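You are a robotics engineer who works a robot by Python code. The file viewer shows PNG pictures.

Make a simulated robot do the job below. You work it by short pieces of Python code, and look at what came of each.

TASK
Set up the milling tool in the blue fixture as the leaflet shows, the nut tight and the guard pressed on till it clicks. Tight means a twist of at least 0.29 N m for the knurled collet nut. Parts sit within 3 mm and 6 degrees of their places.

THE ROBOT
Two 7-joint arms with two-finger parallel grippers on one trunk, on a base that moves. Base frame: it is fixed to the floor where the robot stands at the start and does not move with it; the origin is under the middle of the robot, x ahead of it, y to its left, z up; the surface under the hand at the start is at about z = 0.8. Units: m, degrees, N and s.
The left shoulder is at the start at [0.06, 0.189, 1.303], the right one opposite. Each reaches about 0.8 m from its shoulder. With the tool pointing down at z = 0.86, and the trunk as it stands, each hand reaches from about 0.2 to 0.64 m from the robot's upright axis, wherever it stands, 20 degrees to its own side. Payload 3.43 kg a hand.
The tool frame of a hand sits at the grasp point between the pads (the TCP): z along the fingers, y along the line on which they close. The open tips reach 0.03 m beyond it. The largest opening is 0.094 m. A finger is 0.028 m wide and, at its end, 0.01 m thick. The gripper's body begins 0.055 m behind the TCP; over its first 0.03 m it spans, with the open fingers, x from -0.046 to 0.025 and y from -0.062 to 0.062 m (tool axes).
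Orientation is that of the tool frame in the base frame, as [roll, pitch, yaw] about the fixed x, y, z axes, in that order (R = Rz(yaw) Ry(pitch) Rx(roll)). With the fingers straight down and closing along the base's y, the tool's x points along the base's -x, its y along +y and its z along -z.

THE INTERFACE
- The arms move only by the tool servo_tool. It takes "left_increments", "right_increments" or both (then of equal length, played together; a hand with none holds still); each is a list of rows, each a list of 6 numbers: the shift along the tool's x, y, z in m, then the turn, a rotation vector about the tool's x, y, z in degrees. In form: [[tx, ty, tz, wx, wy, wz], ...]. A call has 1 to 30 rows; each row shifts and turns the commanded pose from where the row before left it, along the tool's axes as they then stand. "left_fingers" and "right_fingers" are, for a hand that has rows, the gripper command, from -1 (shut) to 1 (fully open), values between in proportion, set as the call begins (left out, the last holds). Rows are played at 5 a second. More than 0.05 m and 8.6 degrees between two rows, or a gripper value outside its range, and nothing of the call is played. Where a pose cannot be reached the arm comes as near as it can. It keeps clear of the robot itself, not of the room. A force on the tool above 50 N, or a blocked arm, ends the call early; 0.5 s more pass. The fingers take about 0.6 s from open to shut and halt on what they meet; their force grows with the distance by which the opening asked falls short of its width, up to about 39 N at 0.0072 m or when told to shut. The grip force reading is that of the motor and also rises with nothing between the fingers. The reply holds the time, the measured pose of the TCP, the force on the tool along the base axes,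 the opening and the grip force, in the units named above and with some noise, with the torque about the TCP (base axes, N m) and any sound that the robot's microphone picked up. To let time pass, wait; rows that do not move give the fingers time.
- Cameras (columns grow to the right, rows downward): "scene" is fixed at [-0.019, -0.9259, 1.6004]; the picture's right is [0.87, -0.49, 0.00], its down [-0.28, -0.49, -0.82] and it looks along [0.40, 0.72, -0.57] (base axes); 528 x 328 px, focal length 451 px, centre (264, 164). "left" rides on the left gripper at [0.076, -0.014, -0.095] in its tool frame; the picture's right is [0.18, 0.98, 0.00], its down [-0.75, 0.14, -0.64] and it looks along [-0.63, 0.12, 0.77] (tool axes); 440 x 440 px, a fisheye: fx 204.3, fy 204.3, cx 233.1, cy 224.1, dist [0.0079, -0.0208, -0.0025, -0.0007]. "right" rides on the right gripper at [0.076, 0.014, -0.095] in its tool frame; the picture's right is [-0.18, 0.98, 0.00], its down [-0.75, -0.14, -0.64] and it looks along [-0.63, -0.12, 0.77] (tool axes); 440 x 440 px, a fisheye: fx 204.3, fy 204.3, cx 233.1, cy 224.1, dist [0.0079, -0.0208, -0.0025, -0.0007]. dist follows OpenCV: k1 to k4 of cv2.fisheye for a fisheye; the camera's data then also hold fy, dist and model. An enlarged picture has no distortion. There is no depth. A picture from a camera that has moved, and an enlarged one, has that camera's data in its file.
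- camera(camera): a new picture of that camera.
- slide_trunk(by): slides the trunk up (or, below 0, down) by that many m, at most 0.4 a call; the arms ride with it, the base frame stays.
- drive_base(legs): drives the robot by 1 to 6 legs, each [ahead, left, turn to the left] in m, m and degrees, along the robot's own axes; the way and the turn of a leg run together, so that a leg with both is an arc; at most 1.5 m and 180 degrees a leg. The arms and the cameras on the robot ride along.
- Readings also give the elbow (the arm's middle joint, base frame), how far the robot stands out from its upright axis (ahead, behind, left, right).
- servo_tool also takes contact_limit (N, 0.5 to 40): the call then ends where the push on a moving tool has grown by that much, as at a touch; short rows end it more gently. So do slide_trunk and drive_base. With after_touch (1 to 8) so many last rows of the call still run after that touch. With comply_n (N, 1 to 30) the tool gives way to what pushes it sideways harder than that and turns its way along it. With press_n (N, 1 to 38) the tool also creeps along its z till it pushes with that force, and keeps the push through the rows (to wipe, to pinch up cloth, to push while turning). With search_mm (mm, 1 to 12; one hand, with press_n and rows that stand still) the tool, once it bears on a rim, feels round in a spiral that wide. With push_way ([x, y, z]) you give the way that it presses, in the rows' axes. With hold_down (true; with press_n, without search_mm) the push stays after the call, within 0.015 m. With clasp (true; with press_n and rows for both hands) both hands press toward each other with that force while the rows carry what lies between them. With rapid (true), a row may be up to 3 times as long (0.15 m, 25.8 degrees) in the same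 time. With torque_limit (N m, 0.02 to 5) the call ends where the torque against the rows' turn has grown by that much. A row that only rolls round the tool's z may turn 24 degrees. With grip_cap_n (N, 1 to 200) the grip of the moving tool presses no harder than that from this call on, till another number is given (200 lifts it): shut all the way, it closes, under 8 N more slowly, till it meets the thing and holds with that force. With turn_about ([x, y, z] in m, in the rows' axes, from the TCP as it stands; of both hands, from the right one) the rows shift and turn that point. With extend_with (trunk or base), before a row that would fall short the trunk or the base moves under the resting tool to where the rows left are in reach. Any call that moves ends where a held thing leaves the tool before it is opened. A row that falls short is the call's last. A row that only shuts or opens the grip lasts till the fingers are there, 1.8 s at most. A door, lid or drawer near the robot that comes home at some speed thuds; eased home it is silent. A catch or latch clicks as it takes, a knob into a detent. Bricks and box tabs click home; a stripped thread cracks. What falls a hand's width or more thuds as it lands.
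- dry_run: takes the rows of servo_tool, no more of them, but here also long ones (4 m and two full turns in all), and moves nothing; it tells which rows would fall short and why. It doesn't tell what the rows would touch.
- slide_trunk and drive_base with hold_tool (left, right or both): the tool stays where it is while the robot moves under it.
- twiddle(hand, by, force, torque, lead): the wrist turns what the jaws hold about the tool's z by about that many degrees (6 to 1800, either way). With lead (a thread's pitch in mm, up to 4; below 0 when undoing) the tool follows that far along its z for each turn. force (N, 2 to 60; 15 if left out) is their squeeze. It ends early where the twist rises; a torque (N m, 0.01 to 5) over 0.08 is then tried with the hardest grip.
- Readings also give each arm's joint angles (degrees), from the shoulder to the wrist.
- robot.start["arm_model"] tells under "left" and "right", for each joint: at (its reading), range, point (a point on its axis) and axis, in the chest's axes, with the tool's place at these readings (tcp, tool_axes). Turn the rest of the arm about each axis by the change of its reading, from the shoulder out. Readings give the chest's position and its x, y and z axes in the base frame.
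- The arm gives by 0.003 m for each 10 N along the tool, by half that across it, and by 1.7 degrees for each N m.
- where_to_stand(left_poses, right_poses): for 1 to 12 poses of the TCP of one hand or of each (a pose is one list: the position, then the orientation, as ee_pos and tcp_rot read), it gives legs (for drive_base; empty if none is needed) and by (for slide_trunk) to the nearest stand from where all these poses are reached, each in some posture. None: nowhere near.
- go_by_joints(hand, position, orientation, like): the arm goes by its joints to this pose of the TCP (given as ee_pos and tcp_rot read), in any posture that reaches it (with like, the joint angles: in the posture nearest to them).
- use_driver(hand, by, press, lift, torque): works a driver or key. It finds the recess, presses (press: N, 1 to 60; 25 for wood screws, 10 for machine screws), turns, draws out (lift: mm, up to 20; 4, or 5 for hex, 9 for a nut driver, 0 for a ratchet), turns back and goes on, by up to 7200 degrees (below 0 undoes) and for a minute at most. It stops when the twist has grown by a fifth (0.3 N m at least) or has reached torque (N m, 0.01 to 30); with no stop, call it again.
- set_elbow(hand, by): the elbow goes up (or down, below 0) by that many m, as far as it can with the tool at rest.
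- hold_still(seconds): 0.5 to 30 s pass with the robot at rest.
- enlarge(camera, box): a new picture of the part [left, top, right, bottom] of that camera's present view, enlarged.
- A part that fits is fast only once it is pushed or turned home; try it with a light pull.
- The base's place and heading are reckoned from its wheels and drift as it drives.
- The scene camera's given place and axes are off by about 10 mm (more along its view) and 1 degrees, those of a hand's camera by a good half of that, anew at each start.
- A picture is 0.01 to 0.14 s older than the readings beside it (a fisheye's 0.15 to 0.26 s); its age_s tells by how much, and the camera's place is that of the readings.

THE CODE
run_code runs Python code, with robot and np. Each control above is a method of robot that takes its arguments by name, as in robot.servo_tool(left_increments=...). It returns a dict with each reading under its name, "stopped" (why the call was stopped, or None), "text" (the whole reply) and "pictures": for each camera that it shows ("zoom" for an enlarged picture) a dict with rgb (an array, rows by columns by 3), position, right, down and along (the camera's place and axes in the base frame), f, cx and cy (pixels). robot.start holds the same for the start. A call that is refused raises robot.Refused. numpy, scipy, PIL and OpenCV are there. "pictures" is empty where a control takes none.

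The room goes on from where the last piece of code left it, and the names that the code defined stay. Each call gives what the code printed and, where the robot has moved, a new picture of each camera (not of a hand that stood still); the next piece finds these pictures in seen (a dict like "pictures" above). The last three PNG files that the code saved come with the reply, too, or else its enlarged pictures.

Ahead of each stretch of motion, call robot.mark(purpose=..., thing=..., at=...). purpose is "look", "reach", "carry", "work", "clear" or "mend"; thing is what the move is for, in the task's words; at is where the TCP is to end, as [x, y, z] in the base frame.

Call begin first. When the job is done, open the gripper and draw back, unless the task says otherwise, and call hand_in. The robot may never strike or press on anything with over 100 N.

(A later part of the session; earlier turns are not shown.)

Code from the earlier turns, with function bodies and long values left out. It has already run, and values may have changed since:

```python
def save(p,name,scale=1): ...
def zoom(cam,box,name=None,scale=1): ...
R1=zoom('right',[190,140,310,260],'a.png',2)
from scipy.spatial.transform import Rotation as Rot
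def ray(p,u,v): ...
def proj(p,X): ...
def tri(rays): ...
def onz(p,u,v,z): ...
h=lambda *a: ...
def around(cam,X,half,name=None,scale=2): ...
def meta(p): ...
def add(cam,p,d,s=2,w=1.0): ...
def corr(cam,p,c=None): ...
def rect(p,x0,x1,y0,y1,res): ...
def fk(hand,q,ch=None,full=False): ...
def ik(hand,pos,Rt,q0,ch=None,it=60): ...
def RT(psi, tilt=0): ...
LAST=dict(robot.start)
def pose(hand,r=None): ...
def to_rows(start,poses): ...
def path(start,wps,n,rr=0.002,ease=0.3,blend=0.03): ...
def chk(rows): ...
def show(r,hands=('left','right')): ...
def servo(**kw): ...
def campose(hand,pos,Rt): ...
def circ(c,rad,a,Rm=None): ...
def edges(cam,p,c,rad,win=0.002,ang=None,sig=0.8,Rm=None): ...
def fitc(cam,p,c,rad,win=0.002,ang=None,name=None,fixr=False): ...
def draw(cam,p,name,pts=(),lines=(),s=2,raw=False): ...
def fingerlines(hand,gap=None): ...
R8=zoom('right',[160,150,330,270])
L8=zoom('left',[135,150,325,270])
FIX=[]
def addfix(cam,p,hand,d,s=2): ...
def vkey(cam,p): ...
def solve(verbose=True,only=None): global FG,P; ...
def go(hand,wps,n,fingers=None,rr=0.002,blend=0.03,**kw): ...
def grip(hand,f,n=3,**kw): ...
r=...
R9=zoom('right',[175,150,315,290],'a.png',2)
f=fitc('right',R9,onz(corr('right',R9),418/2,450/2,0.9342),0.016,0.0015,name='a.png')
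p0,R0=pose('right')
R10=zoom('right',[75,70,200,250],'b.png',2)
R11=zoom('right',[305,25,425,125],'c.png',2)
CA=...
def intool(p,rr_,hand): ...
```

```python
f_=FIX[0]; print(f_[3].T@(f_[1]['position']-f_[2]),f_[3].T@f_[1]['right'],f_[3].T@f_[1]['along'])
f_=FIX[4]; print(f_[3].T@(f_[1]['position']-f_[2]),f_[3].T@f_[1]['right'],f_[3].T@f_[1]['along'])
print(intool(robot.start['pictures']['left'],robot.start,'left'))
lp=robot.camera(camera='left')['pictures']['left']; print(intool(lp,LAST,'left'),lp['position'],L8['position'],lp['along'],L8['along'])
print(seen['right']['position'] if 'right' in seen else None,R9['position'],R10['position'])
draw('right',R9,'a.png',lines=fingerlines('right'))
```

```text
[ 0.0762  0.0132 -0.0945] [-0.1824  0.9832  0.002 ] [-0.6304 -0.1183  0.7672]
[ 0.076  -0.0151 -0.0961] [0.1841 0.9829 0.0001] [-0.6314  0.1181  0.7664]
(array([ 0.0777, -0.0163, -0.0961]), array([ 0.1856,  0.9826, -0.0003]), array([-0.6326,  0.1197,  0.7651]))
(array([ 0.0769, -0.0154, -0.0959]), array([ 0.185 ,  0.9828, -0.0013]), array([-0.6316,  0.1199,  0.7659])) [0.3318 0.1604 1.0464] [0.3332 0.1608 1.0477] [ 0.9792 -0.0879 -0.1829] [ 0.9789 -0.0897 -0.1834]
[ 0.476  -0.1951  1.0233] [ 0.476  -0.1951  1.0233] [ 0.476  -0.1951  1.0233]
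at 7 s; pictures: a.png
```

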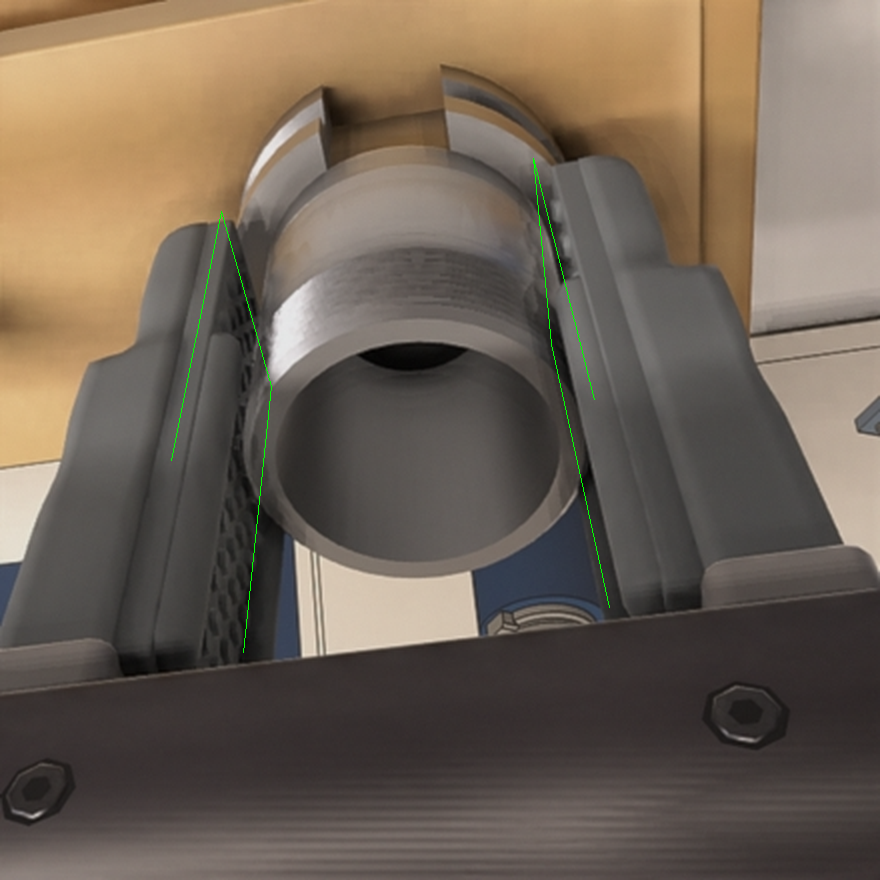

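```python
def mkmount(right,along,pos):
    a=np.array(along);a/=np.linalg.norm(a); r_=np.array(right); r_=r_-a*(r_@a); r_/=np.linalg.norm(r_)
    return np.array(pos),np.array([r_,np.cross(a,r_),a]).T
MOUNT={'right':mkmount([-0.1843,0.9829,0.],[-0.6308,-0.1185,0.7668],[0.076,0.014,-0.095]),'left':mkmount([0.1843,0.9829,0.],[-0.6308,0.1185,0.7668],[0.076,-0.014,-0.095])}
def tcp_from(hand,p):
    q=corr(hand,p,np.zeros(6)); Rc=np.array([q['right'],q['down'],q['along']]).T
    t,M=MOUNT[hand]; R0=Rc@M.T
    return np.array(p['position'])-R0@t,R0
def tcp_now(hand): return tcp_from(hand,robot.camera(camera=hand)['pictures'][hand])
for i,f_ in enumerate(FIX):
    if f_[0]!='scene': FIX[i]=f_[:2]+tcp_from(f_[0],f_[1])+f_[4:]
    else: FIX[i]=f_[:2]+tcp_from('right',R8)+f_[4:]
p0,R0=tcp_from('right',R9); print(p0,tcp_from('right',R8)[0],tcp_from('right',R1)[0])
for (sx,sy),(u,v) in {(1,1):(553,167),(1,-1):(232,221)}.items(): FIX.append(('right',meta(R9),p0,R0,0.020,sx,sy,u/2,v/2,0.0004))
add('right',R10,dict(gcollet=(319,267),guard=(503,733),cutter=(631,820),cuthole=(693,707),rackc=(500,576),rackTR=(524,626)))
add('right',R11,dict(boltFR=(177,385),boltBR=(122,685),keyR=(570,428)))
solve()
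for z in (0.9342,0.933,0.932):
    f=fitc('right',R9,onz(corr('right',R9),418/2,450/2,z),0.016,0.0015); print(f,R0.T@(f[0]-p0))
```

```text
[ 0.5477 -0.2226  0.9279] [ 0.5492 -0.2182  0.9889] [ 0.3258 -0.2571  1.1599]
scene [-2.0829  3.0292 24.9427] [ 0.989   0.4574 -0.2616]
left [ 0.9826  2.9404 -4.4481] [ 0.0245  0.5    -0.4335]
right [ -5.5457   3.7913 -11.5863] [ 0.0613 -0.1803 -0.2433]
left [0.333 0.044 1.256] [-0.2  0.1 -0.1] [0.   0.04 0.01]
left [0.333 0.161 1.048] [ 0.2 -1.3 -0.1] [ 0.06 -0.01  0.03]
right [ 0.25  -0.243  1.255] [ 0.2  0.6 -0.1] [-0.1   0.04  0.15]
right [ 0.476 -0.195  1.023] [-0.4  0.8 -0.7] [ 0.   -0.06 -0.07]
right [ 0.476 -0.191  1.084] [-0.  -0.   0.8] [ 0.02 -0.02 -0.01]
finger [-0.2151  0.7683 -0.1874] [0.5 1.6 0.6 1.8 0.8 1.6 0.2 1.3 0.8 0.7 0.2 0.3]
bcollet [0.4043 0.0624 0.8405] sd [1.  0.6 1.1] res [0.5 0.8 0.2 0.1]
boltBL [0.5343 0.0037 0.8129] sd [1.2 0.7 1.5] res [0.2 0.2]
boltBR [ 0.5144 -0.0984  0.8139] sd [0.9 0.6 1.1] res [0.3 0.5 0.4 0.2]
boltFL [0.4709 0.0155 0.8135] sd [1.  0.6 1.1] res [0.4 1.  0.4 0.4]
boltFR [ 0.4517 -0.086   0.8135] sd [0.9 0.5 1. ] res [0.  0.5 0.4 0.3 0.5 0.2]
cuthole [ 0.5359 -0.2951  0.8774] sd [0.8 0.6 1. ] res [0.1 0.1 0.  0.2 0.3]
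cutter [ 0.5352 -0.2947  0.934 ] sd [0.8 0.6 1. ] res [0.6 0.4 0.3 0.5 0.6]
fixtop [ 0.4929 -0.0413  0.8863] sd [0.8 0.5 1. ] res [0.1 0.2 0.3 0.4]
gcollet [ 0.4046 -0.3336  0.8404] sd [0.9 0.7 1.1] res [0.3 0.5 0.9 0.1 0.7]
guard [ 0.5222 -0.3643  0.8754] sd [0.9 0.7 1.1] res [0.4 0.4 0.2 0.3 0. ]
holder [ 0.5498 -0.2227  0.9339] sd [0.7 0.5 1. ] res [0.1 0.2 0.1 0.1]
keyL [ 0.4964 -0.0181  0.8953] sd [0.9 0.6 1. ] res [0.8 0.6 0.4 0.7]
keyR [ 0.4878 -0.0641  0.8949] sd [0.8 0.5 1. ] res [0.5 0.8 0.3 0.3]
lf1 [ 0.6617 -0.296   0.8798] sd [1.  0.7 1.2] res [0.2 0.3 0.1]
lf2 [ 0.6485 -0.3669  0.8792] sd [1.  0.8 1.2] res [0.1 0.4 0.3]
lf3 [ 0.6265 -0.3628  0.8408] sd [1.  0.8 1.2] res [0.  0.1 0.1]
lf4 [ 0.6399 -0.2916  0.8411] sd [1.  0.7 1.2] res [0.2 0.3 0.1]
nut [0.5124 0.1873 0.8237] sd [1.3 1.  1.4] res [0.4 0.3 0.3 0.9]
rackTL [ 0.5251 -0.1666  0.8773] sd [0.8 0.5 1. ] res [0.1 0.4 0.2 0.3]
rackTR [ 0.4946 -0.3276  0.8772] sd [0.8 0.6 1. ] res [0.4 0.3 0.3 0.2 0.5 0.6]
rackTRb [ 0.5619 -0.3411  0.8772] sd [1.  0.7 1.1] res [0. 0.]
rackc [ 0.4851 -0.3786  0.8041] sd [0.9 0.8 1.1] res [0.4 0.5 0.3 0.3 0.4 0.3]
(array([ 0.5485, -0.2226,  0.9342]), np.float64(0.015751568642172167), array([208.6629, 230.3277]), 1.0) [-0.0008  0.0001 -0.0063]
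(array([ 0.5495, -0.2229,  0.933 ]), np.float64(0.01593867537415648), array([208.6665, 230.326 ]), 1.0) [-0.0017  0.     -0.0051]
(array([ 0.5502, -0.2232,  0.932 ]), np.float64(0.016095795437870753), array([208.6659, 230.3303]), 1.0) [-0.0026 -0.0001 -0.0041]
at 7 s; pictures: none, as the robot has not moved
```

```python
def best(hand):
    a,Ra=tcp_now(hand); b,Rb=pose(hand)
    return (a+b)/2,Ra@Rot.from_rotvec(0.5*Rot.from_matrix(Ra.T@Rb).as_rotvec()).as_matrix()
def go(hand,wps,n,fingers=None,rr=0.002,blend=0.02,tail=0,dry=False,**kw):
    st=best(hand); rows=to_rows(st,path(st,wps,n,rr=rr,blend=blend))+[[0.]*6]*tail; a=chk(rows)
    assert a[0]<0.05 and a[1]<8.6,a
    k={hand+'_increments':rows}
    if dry: print(a,robot.dry_run(**k)['text']); return
    if fingers is not None: k[hand+'_fingers']=fingers
    r=servo(**k,**kw); b=best(hand); print('   best',b[0],'err mm',(b[0]-wps[-1][0])*1000,'rot err',Rot.from_matrix(b[1]@wps[-1][1].T).as_rotvec(degrees=True)); return r
V=lambda *a:np.array(a,float)
b=best('right')[0]
W=[(V(b[0],b[1],1.045),RT(3)),(V(0.4925,-0.0433,1.045),RT(72)),(V(0.4925,-0.0433,0.970),RT(79.2))]
go('right',W,24,dry=True)
robot.mark(purpose='carry',thing='tool holder into the blue fixture',at=[0.4925,-0.0433,0.938])
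r=go('right',W,24)
R12=zoom('right',[175,120,315,260],'a.png',2)
L9=zoom('left',[70,70,160,170],'b.png',2)
S8=zoom('scene',[222,135,310,190],'c.png',2)
```

```text
(np.float64(0.022), np.float64(7.33)) every row is in reach
t 10.1 stopped: stopped in row 16 (right hand): the held thing left the tool; the commanded pose is now the measured one
right [0.5123, -0.1038, 1.0486] [-179.7, 0.2, -130.1] F [0.3, 0.8, 0.7] T [0.03, 0.0, -0.01] gap 0.0002 30.0 q [-10.9, 48.3, 13.2, 84.0, -0.3, 34.1, -38.8]
  > right joints allow a turn about the tool's z of: [210.0, -130.0]
  > heard: thud
  > stopped in row 16 (right hand): the held thing left the tool; the commanded pose is now the measured one
   best [ 0.5118 -0.1034  1.0478] err mm [ 19.2938 -60.1042  77.8461] rot err [  0.028   -0.3003 -29.2672]
at 11 s; pictures: scene, right, a.png, b.png, c.png
```

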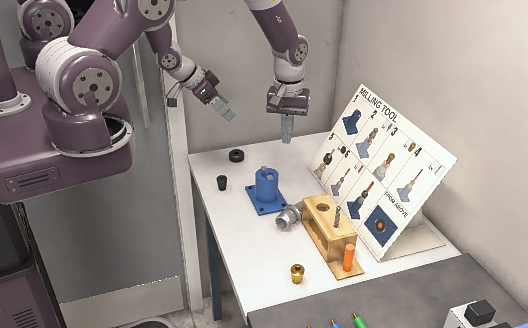

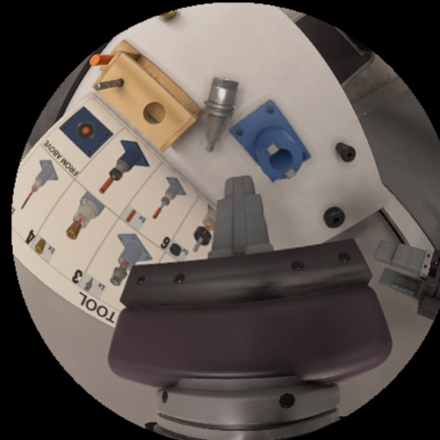

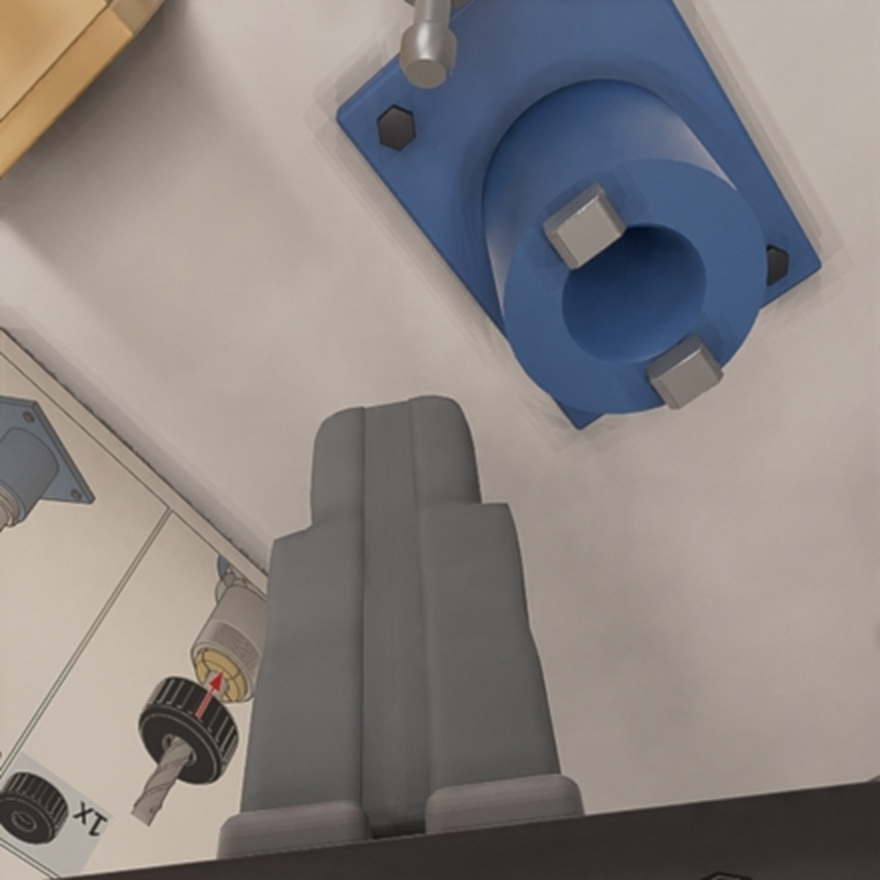

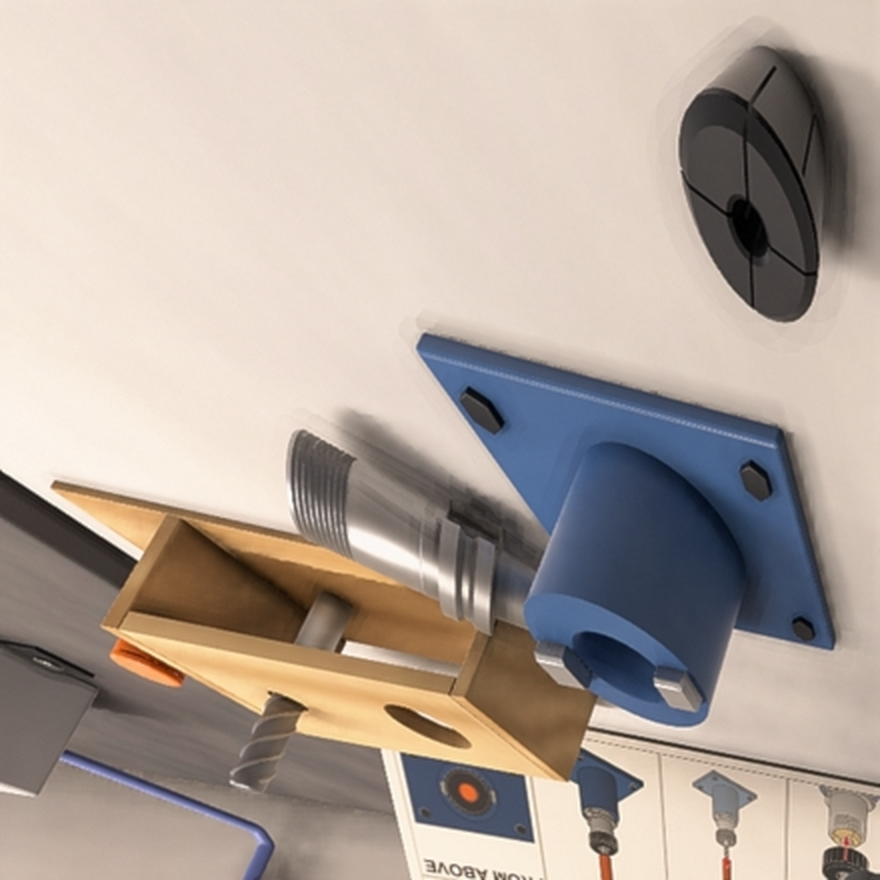

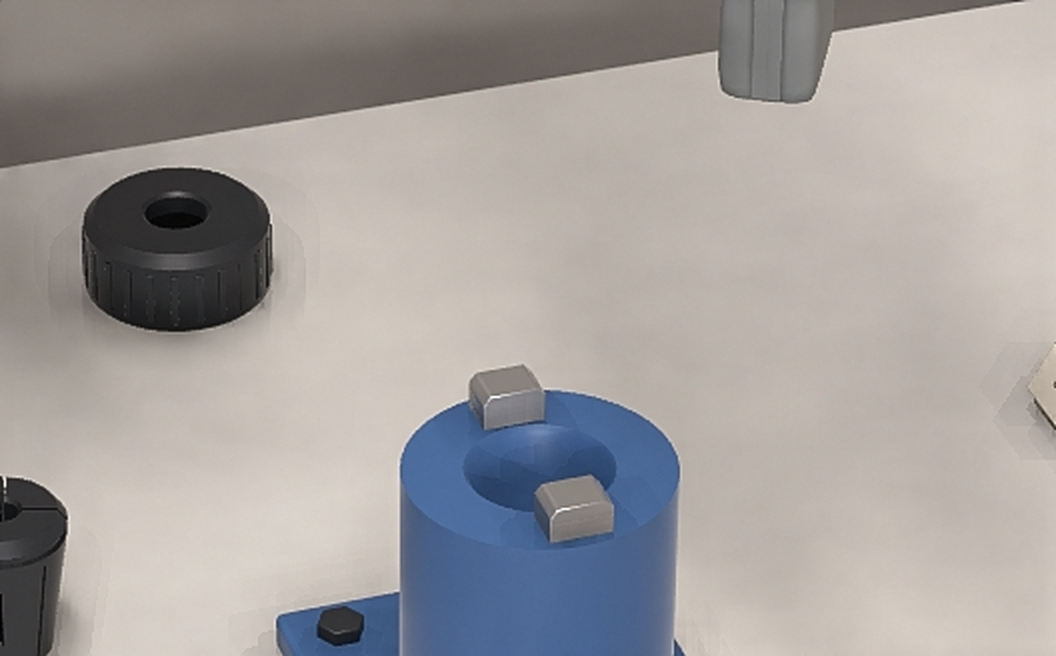

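```python
print(r['text'])
R13=zoom('right',[175,62,275,162],'a.png',2)
S9=zoom('scene',[250,185,338,240],'b.png',2)
L10=zoom('left',[65,70,145,150],'c.png',2)
```

```text
clock: 10.1
left_ee_pos: [0.4532, 0.15, 1.0219]
left_tcp_rot: [-179.7, 39.9, 168.1]
left_contact_force: [-0.3, 0.2, 0.4]
left_ft_torque: [0.04, -0.02, 0.0]
left_finger_gap: 0.0749
left_finger_force: 0.0
left_joint angles: [-2.3, -2.4, 93.1, 72.7, -16.1, -23.8, 7.4]
left_elbow: [0.2156, 0.1828, 1.4296]
right_ee_pos: [0.5123, -0.1038, 1.0486]
right_tcp_rot: [-179.7, 0.2, -130.1]
right_contact_force: [0.3, 0.8, 0.7]
right_ft_torque: [0.03, 0.0, -0.01]
right_finger_gap: 0.0002
right_finger_force: 30.0
right_joint angles: [-10.9, 48.3, 13.2, 84.0, -0.3, 34.1, -38.8]
right_elbow: [0.3288, -0.1379, 1.4608]
right joints allow a turn about the tool's z of: [210.0, -130.0]
trunk travel left (down, up): [-0.879, 0.111]
robot x, y, heading: [0.0004, 0.0001, 0.4]
stands out: [0.564, 0.23, 0.256, 0.266]
chest position: [0.0019, -0.0004, 1.3063]
chest axes: [[1.0, 0.0001, -0.002], [-0.0001, 1.0, 0.0006], [0.002, -0.0006, 1.0]]
heard: thud
stopped in row 16 (right hand): the held thing left the tool; the commanded pose is now the measured one
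at 11 s; pictures: a.png, b.png, c.png
```

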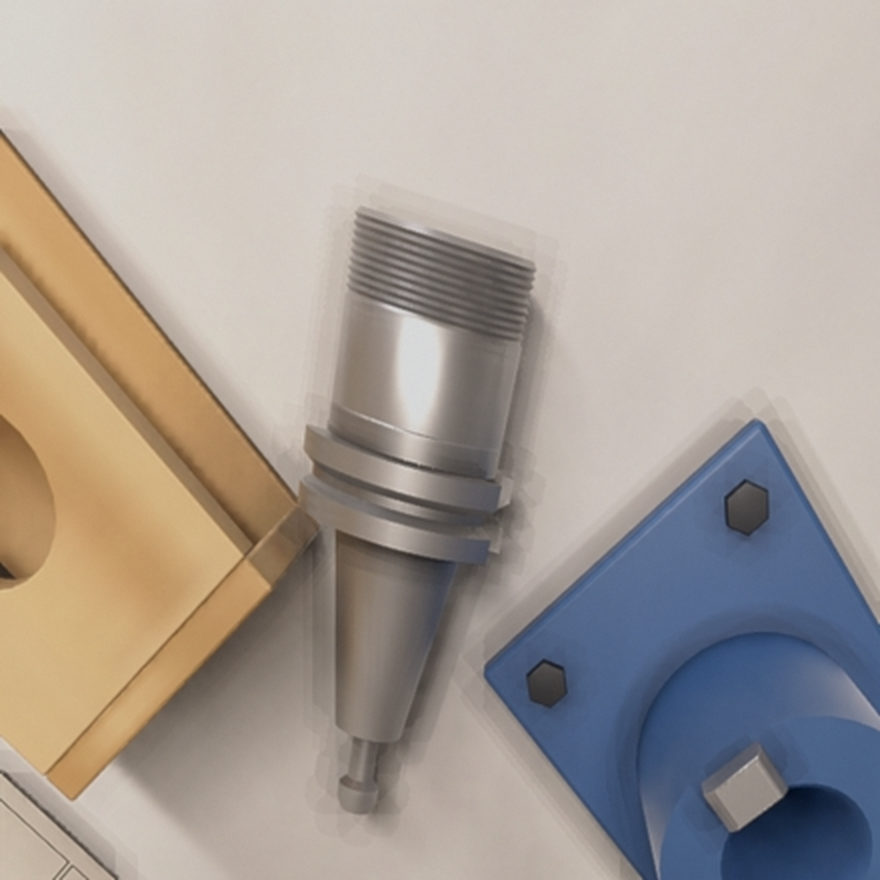

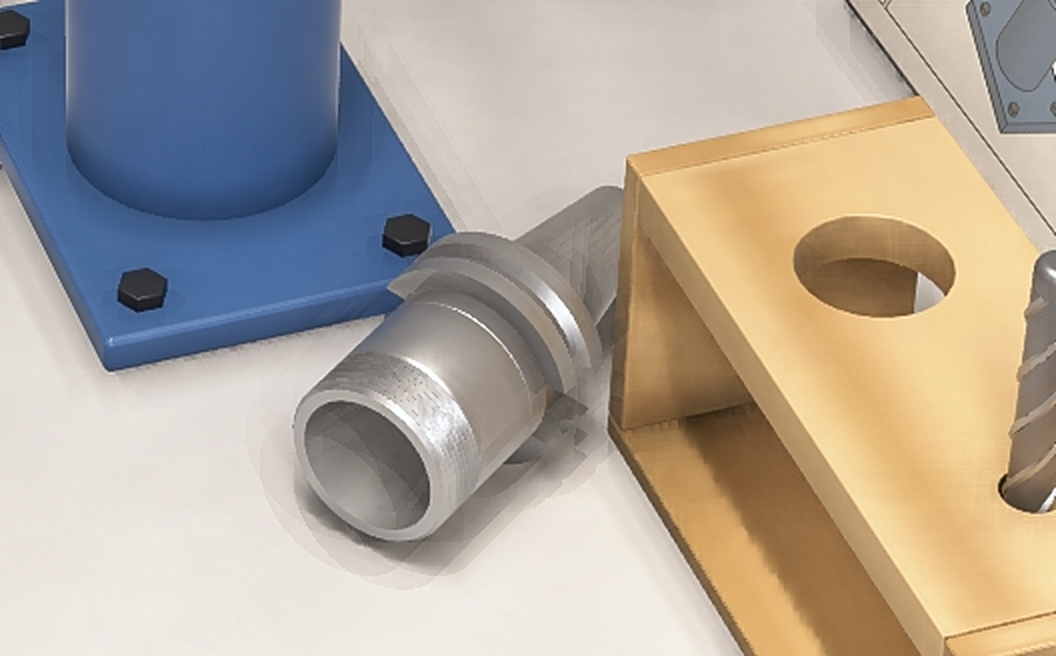

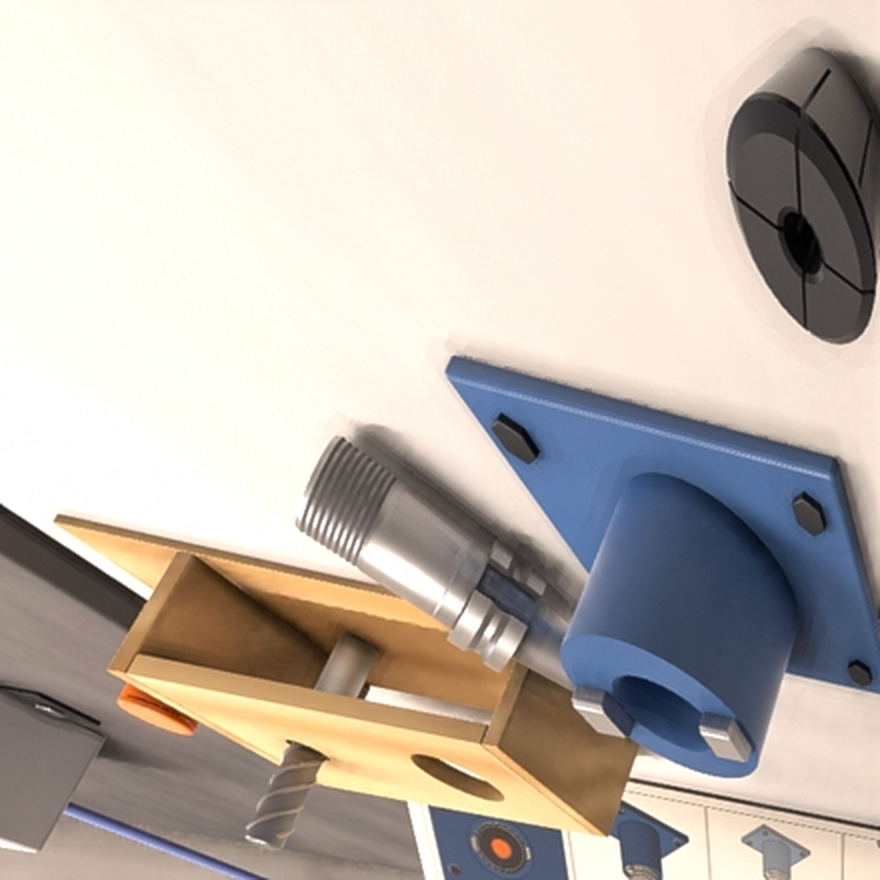

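```python
R14=zoom('right',[175,62,275,162]); print(np.abs(R14['rgb'].astype(float)-R13['rgb']).mean())
S10=zoom('scene',[250,185,338,240]); print(np.abs(S10['rgb'].astype(float)-S9['rgb']).mean())
ks=['rackTL','rackTR','rackTRb','rackc','cutter','cuthole','guard','gcollet','bcollet','boltFL','boltFR','boltBR','fixtop','keyL','keyR','nut']
S11=zoom('scene',[240,165,380,290]); draw('scene',S11,'a.png',pts=[P[k] for k in ks])
R15=zoom('right',[85,30,215,160]); draw('right',R15,'b.png',pts=[P[k] for k in ks])
R16=zoom('right',[185,70,259,160],'c.png',2)
```

```text
16.368267906336087
0.8003529964276915
at 11 s; pictures: a.png, b.png, c.png
```

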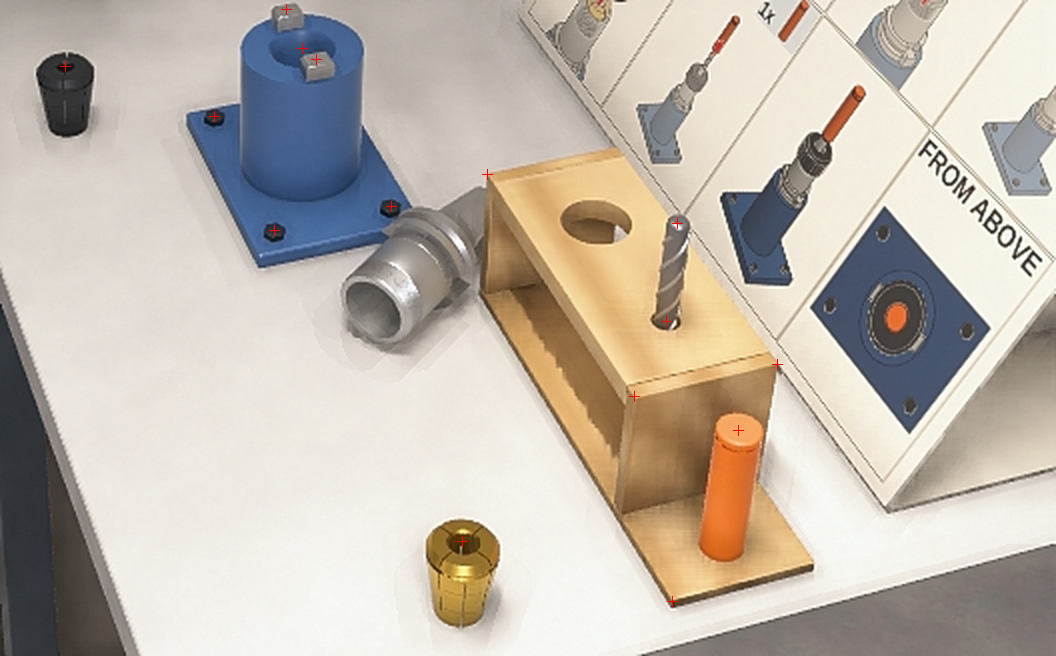

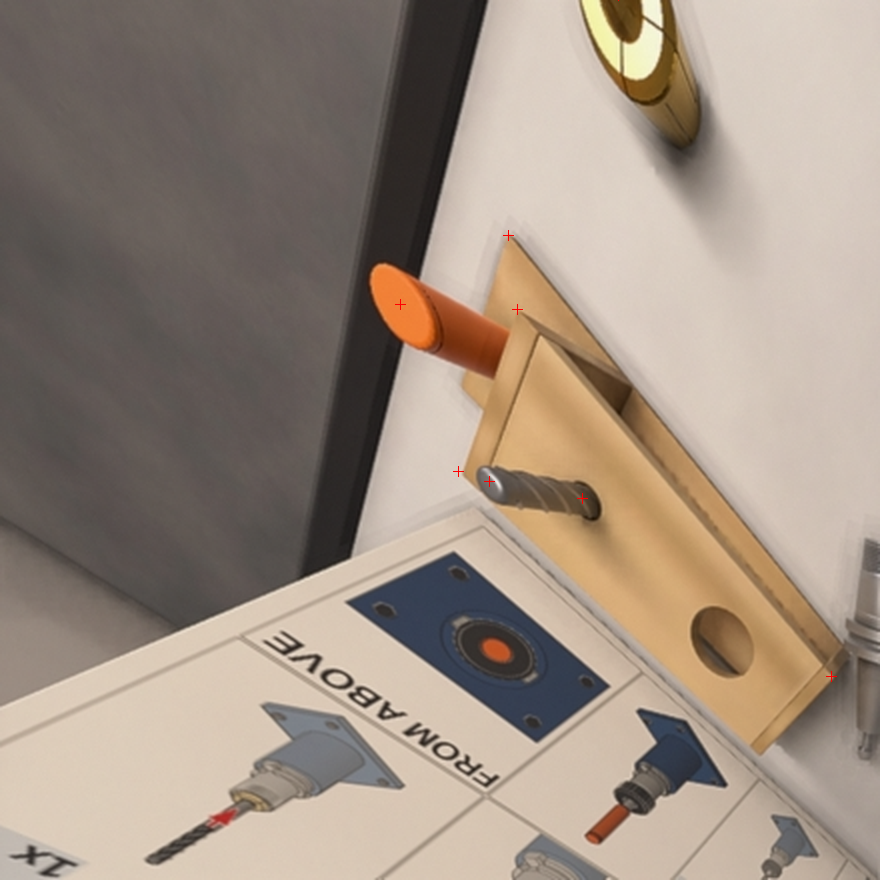

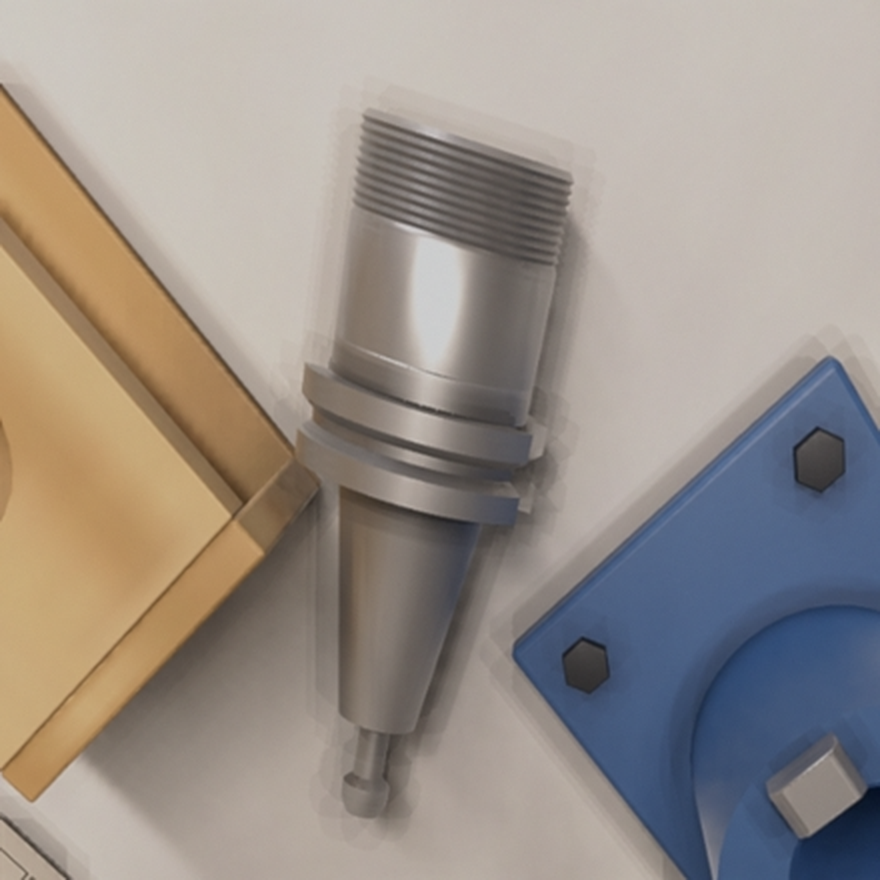

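```python
add('right',R16,dict(boltFR=(819,459),boltBR=(585,665),keyR=(817,785),rackTL=(262,553)))
add('right',R12,dict(keyL=(687,373)))
add('right',R15,dict(guard=(404,307),cutter=(490,484),rackc=(508,236),rackTR=(520,311),rackTRb=(462,474),lf3=(458,573),lf2=(384,610),lf1=(532,722),lf4=(587,682)))
f=fitc('right',R12,P['fixtop'],0.0315,0.002); print(f); add('right',R12,dict(fixtop=f[2]),s=1,w=1.5)
solve(only=['fixtop','cutter','guard','gcollet','nut','rackTL','rackc','keyL','keyR','boltFR','boltBR'])
N,e=tri([ray(corr('scene',S9),367/2,465/2),ray(corr('right',R16),469.5/2,143.5/2),ray(corr('left',L10),320/2,482/2)]); print('nose',N,e)
o,d=ray(corr('right',R16),377/2,727/2)
for zz in (0.824,0.828,0.832):
    T=o+d*(zz-o[2])/d[2]; print(T,np.linalg.norm(T-N),np.degrees(np.arctan2(T[1]-N[1],T[0]-N[0])))
```

```text
(array([ 0.4914, -0.0421,  0.8863]), np.float64(0.03165873016868822), array([316.7905, 147.9829]), 0.9375)
scene [-1.9704  2.4662 24.731 ] [ 0.957   0.4444 -0.2715]
left [ 0.9838  3.0179 -4.5839] [ 0.0496  0.504  -0.4637]
right [ -5.394    3.6857 -11.9437] [-0.0061 -0.2397 -0.2605]
left [0.333 0.044 1.256] [-0.2 -0.  -0.1] [0.01 0.03 0.01]
left [0.333 0.161 1.048] [ 0.2 -1.4 -0.1] [ 0.07 -0.    0.02]
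right [ 0.25  -0.243  1.255] [0.2 0.5 0.1] [-0.05  0.08  0.13]
right [ 0.451 -0.152  1.142] [-0.   0.9  0.1] [-0.11 -0.01  0.02]
right [ 0.452 -0.151  1.143] [-0.  -0.2 -0.2] [ 0.01 -0.08  0.03]
right [ 0.476 -0.195  1.023] [-0.5  0.7 -0.7] [ 0.01 -0.05 -0.1 ]
right [ 0.476 -0.191  1.084] [-0.1 -0.1  0.8] [ 0.03  0.   -0.04]
finger [-0.1973  0.8177 -0.1964] [0.5 1.7 0.6 1.8 0.8 1.6 0.3 1.2 0.8 0.8 0.2 0.3]
boltBR [ 0.5142 -0.0984  0.8139] sd [0.7 0.5 1.1] res [0.2 0.7 0.4 0.2 0.4]
boltFR [ 0.4515 -0.0861  0.8135] sd [0.7 0.5 1. ] res [0.  0.5 0.4 0.3 0.5 0.2 0.2]
cutter [ 0.5352 -0.2948  0.9341] sd [0.7 0.6 1. ] res [0.5 0.2 0.3 0.6 0.7 0.6]
fixtop [ 0.4926 -0.0413  0.8863] sd [0.6 0.4 0.9] res [0.2 0.2 0.3 0.4 0.3]
gcollet [ 0.4044 -0.3338  0.8405] sd [0.8 0.7 1. ] res [0.3 0.5 0.9 0.1 0.6]
guard [ 0.522  -0.3644  0.8756] sd [0.8 0.7 1. ] res [0.5 0.3 0.2 0.4 0.1 0.3]
keyL [ 0.4961 -0.0185  0.8952] sd [0.7 0.5 1. ] res [0.8 0.3 0.5 1.  1.3]
keyR [ 0.4875 -0.0645  0.895 ] sd [0.7 0.5 1. ] res [0.4 0.9 0.1 0.5 0.9]
nut [0.5121 0.1871 0.8235] sd [1.1 1.  1.4] res [0.4 0.2 0.3 0.9]
rackTL [ 0.5249 -0.1667  0.8774] sd [0.7 0.5 1. ] res [0.1 0.3 0.2 0.3 0.2]
rackc [ 0.4849 -0.3789  0.8044] sd [0.8 0.7 1.1] res [0.4 0.6 0.3 0.3 0.5 0.3 0.6]
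nose [ 0.4578 -0.1737  0.8252] [0.0006907807800006945, 0.0003478637175178329, 0.0005561665333813758]
[ 0.5531 -0.1278  0.824 ] 0.10575034276044847 25.72896460076762
[ 0.5519 -0.1282  0.828 ] 0.10451144686816012 25.841256238369866
[ 0.5506 -0.1286  0.832 ] 0.10342855210308753 25.956313129758108
at 11 s; pictures: none, as the robot has not moved
```

```python
def hframe(az,pitch,roll):
    # z: from nose to stud; x: slot direction
    return Rot.from_euler('z',az,degrees=True).as_matrix()@Rot.from_euler('y',-pitch,degrees=True).as_matrix()@np.array([[0,0,1],[1,0,0],[0,1,0]],float)@Rot.from_euler('z',roll,degrees=True).as_matrix()
SF0,SF1=0.040,0.0566
def hwire(N,H):
    a=np.linspace(0,2*np.pi,49); Ls=[]
    for s,rad in [(0,0.016),(0.001,0.02),(SF0,0.023),(SF1,0.023),(0.105,0.0088),(0.128,0.004)]:
        Ls.append(circ(N+H[:,2]*s,np.full(49,rad),a,H))
    for sx in (1,-1):
        Ls.append([N+H@np.array([sx*0.0215,y,s]) for y,s in [(0.0082,SF0),(0.0082,SF1),(-0.0082,SF1),(-0.0082,SF0),(0.0082,SF0)]])
    return Ls
# slot corners on the +y side, seen by the right and the left camera
c1,e1=tri([ray(corr('right',R16),531/2,434/2),ray(corr('left',L10),478/2,592/2)]); print(c1,e1)
c2,e2=tri([ray(corr('right',R16),518/2,523/2),ray(corr('left',L10),528/2,628/2)]); print(c2,e2)
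H=hframe(25.8,0,0)
for c in (c1,c2): v=H.T@(c-N); print(v,np.hypot(*v[:2]),np.degrees(np.arctan2(v[1],v[0])))
H=hframe(25.8,0,25)
L11=zoom('left',[76,86,120,130])
draw('right',R16,'a.png',lines=hwire(N,H)); draw('scene',S9,'b.png',lines=hwire(N,H)); draw('left',L11,'c.png',lines=hwire(N,H))
```

```text
[ 0.4846 -0.1373  0.8388] [0.0003029202753935207, 0.0003029202753933852]
[ 0.4979 -0.1298  0.8398] [0.00023564766740331237, 0.0002356476674033012]
[0.0212 0.0136 0.04  ] 0.025202881786420658 32.75412352120994
[0.0221 0.0146 0.0552] 0.02653003010430663 33.47841038766508
at 11 s; pictures: a.png, b.png, c.png
```

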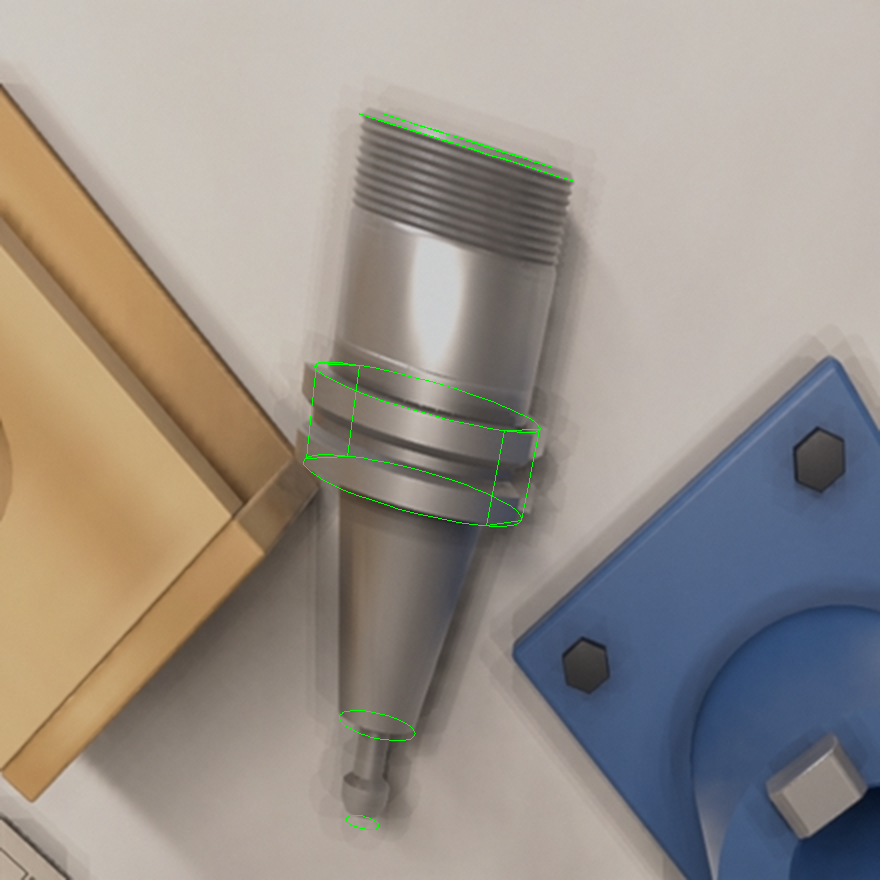

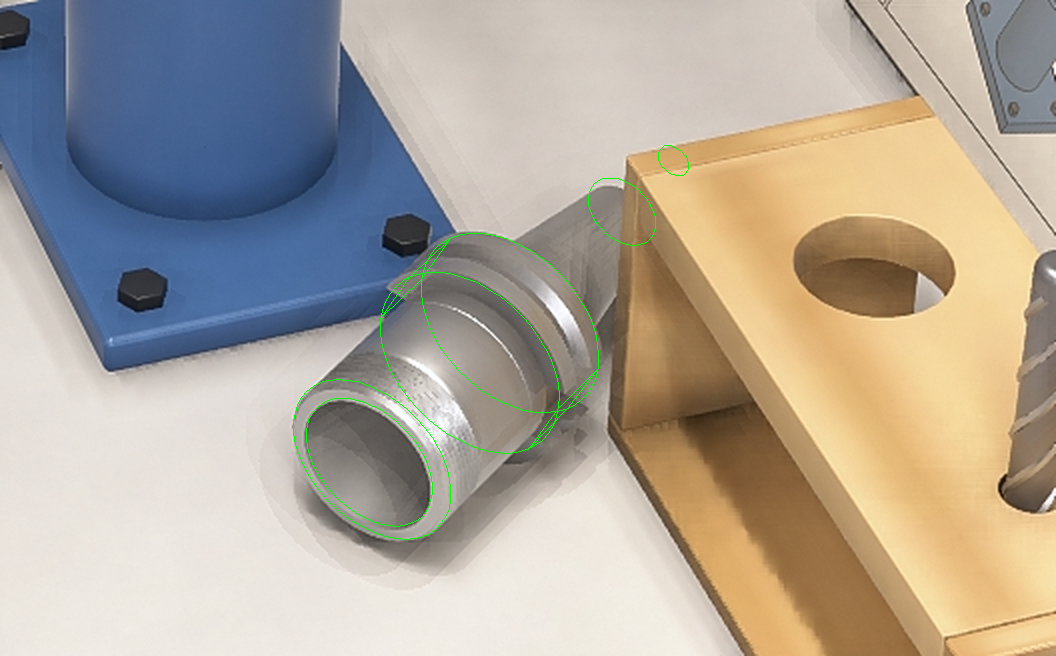

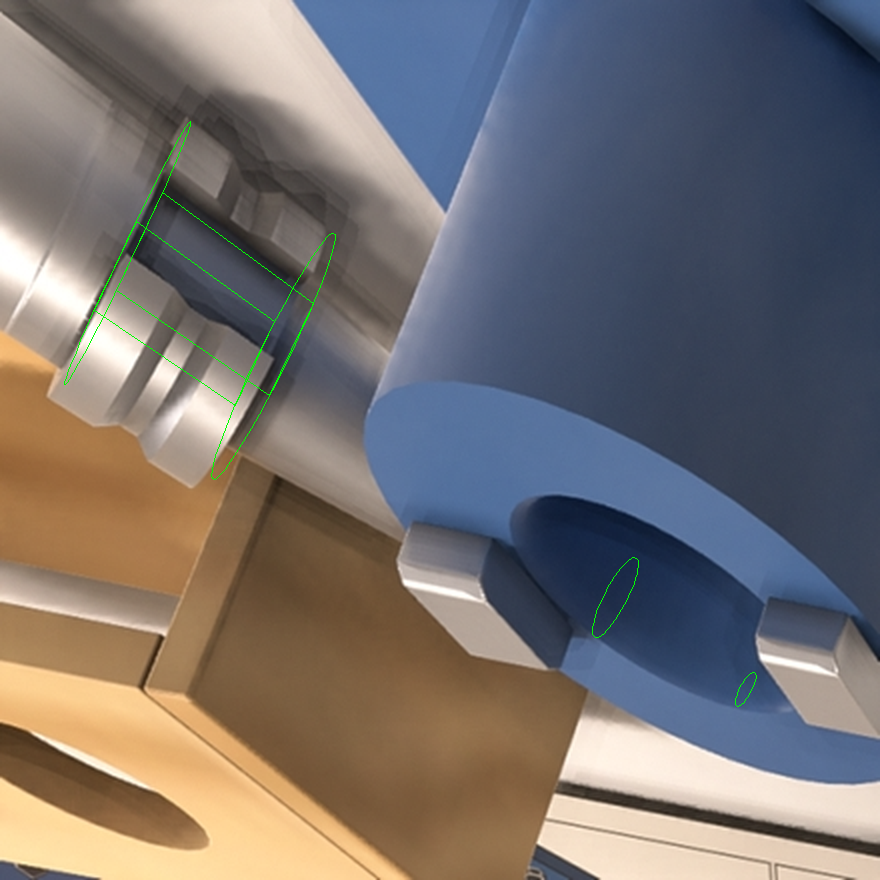

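```python
SF0,SF1,RF=0.040,0.056,0.025
def hwire(N,H):
    a=np.linspace(0,2*np.pi,49); Ls=[]
    for s,rad in [(0,0.016),(0.001,0.02),(SF0,RF),(SF1,RF),(0.104,0.0088),(0.1265,0.004)]:
        Ls.append(circ(N+H[:,2]*s,np.full(49,rad),a,H))
    for sx in (1,-1):
        Ls.append([N+H@np.array([sx*0.0236,y,s]) for y,s in [(0.0082,SF0),(0.0082,SF1),(-0.0082,SF1),(-0.0082,SF0),(0.0082,SF0)]])
    return Ls
H=hframe(25.8,0,15)
draw('right',R16,'a.png',lines=hwire(N,H)); draw('scene',S9,'b.png',lines=hwire(N,H)); draw('left',L11,'c.png',lines=hwire(N,H))
a_=H[:,2]
Rg=RT(25.8,-45); Pg=N+a_*0.005+V(0,0,0.0105)
Hin=Rg.T@H; Nin=Rg.T@(N-Pg); print(Nin,Hin)
def place_pose(Nw,keyaz,Hin,Nin):
    Hw=Rot.from_euler('z',keyaz,degrees=True).as_matrix()@np.diag([1.,-1,-1])
    Rt=Hw@Hin.T; return np.array(Nw)-Rt@Nin,Rt
for ka in (79.2,-100.8):
    pf,Rf=place_pose([0.4926,-0.0413,0.944],ka,Hin,Nin); print(ka,pf,Rf[:,2],Rot.from_matrix(Rg.T@Rf).as_rotvec(degrees=True))
q,e=ik('right',Pg,Rg,[8,40,50,90,-30,-40,20]); print(q,e)
```

```text
[ 0.011  -0.      0.0039] [[-0.183  -0.683  -0.7071]
 [ 0.9659 -0.2588 -0.    ]
 [-0.183  -0.683   0.7071]]
79.2 [ 0.5031 -0.0405  0.939 ] [-0.7052 -0.0518 -0.7071] [ 0.     88.8362 23.9659]
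-100.8 [ 0.4821 -0.0421  0.939 ] [ 0.7052  0.0518 -0.7071] [  -0.       22.0263 -163.2932]
[  9.4179  67.3804  52.9899  64.8641 -32.4592 -49.3432  -4.0156] 0.00019298244284250156
at 11 s; pictures: a.png, b.png, c.png
```

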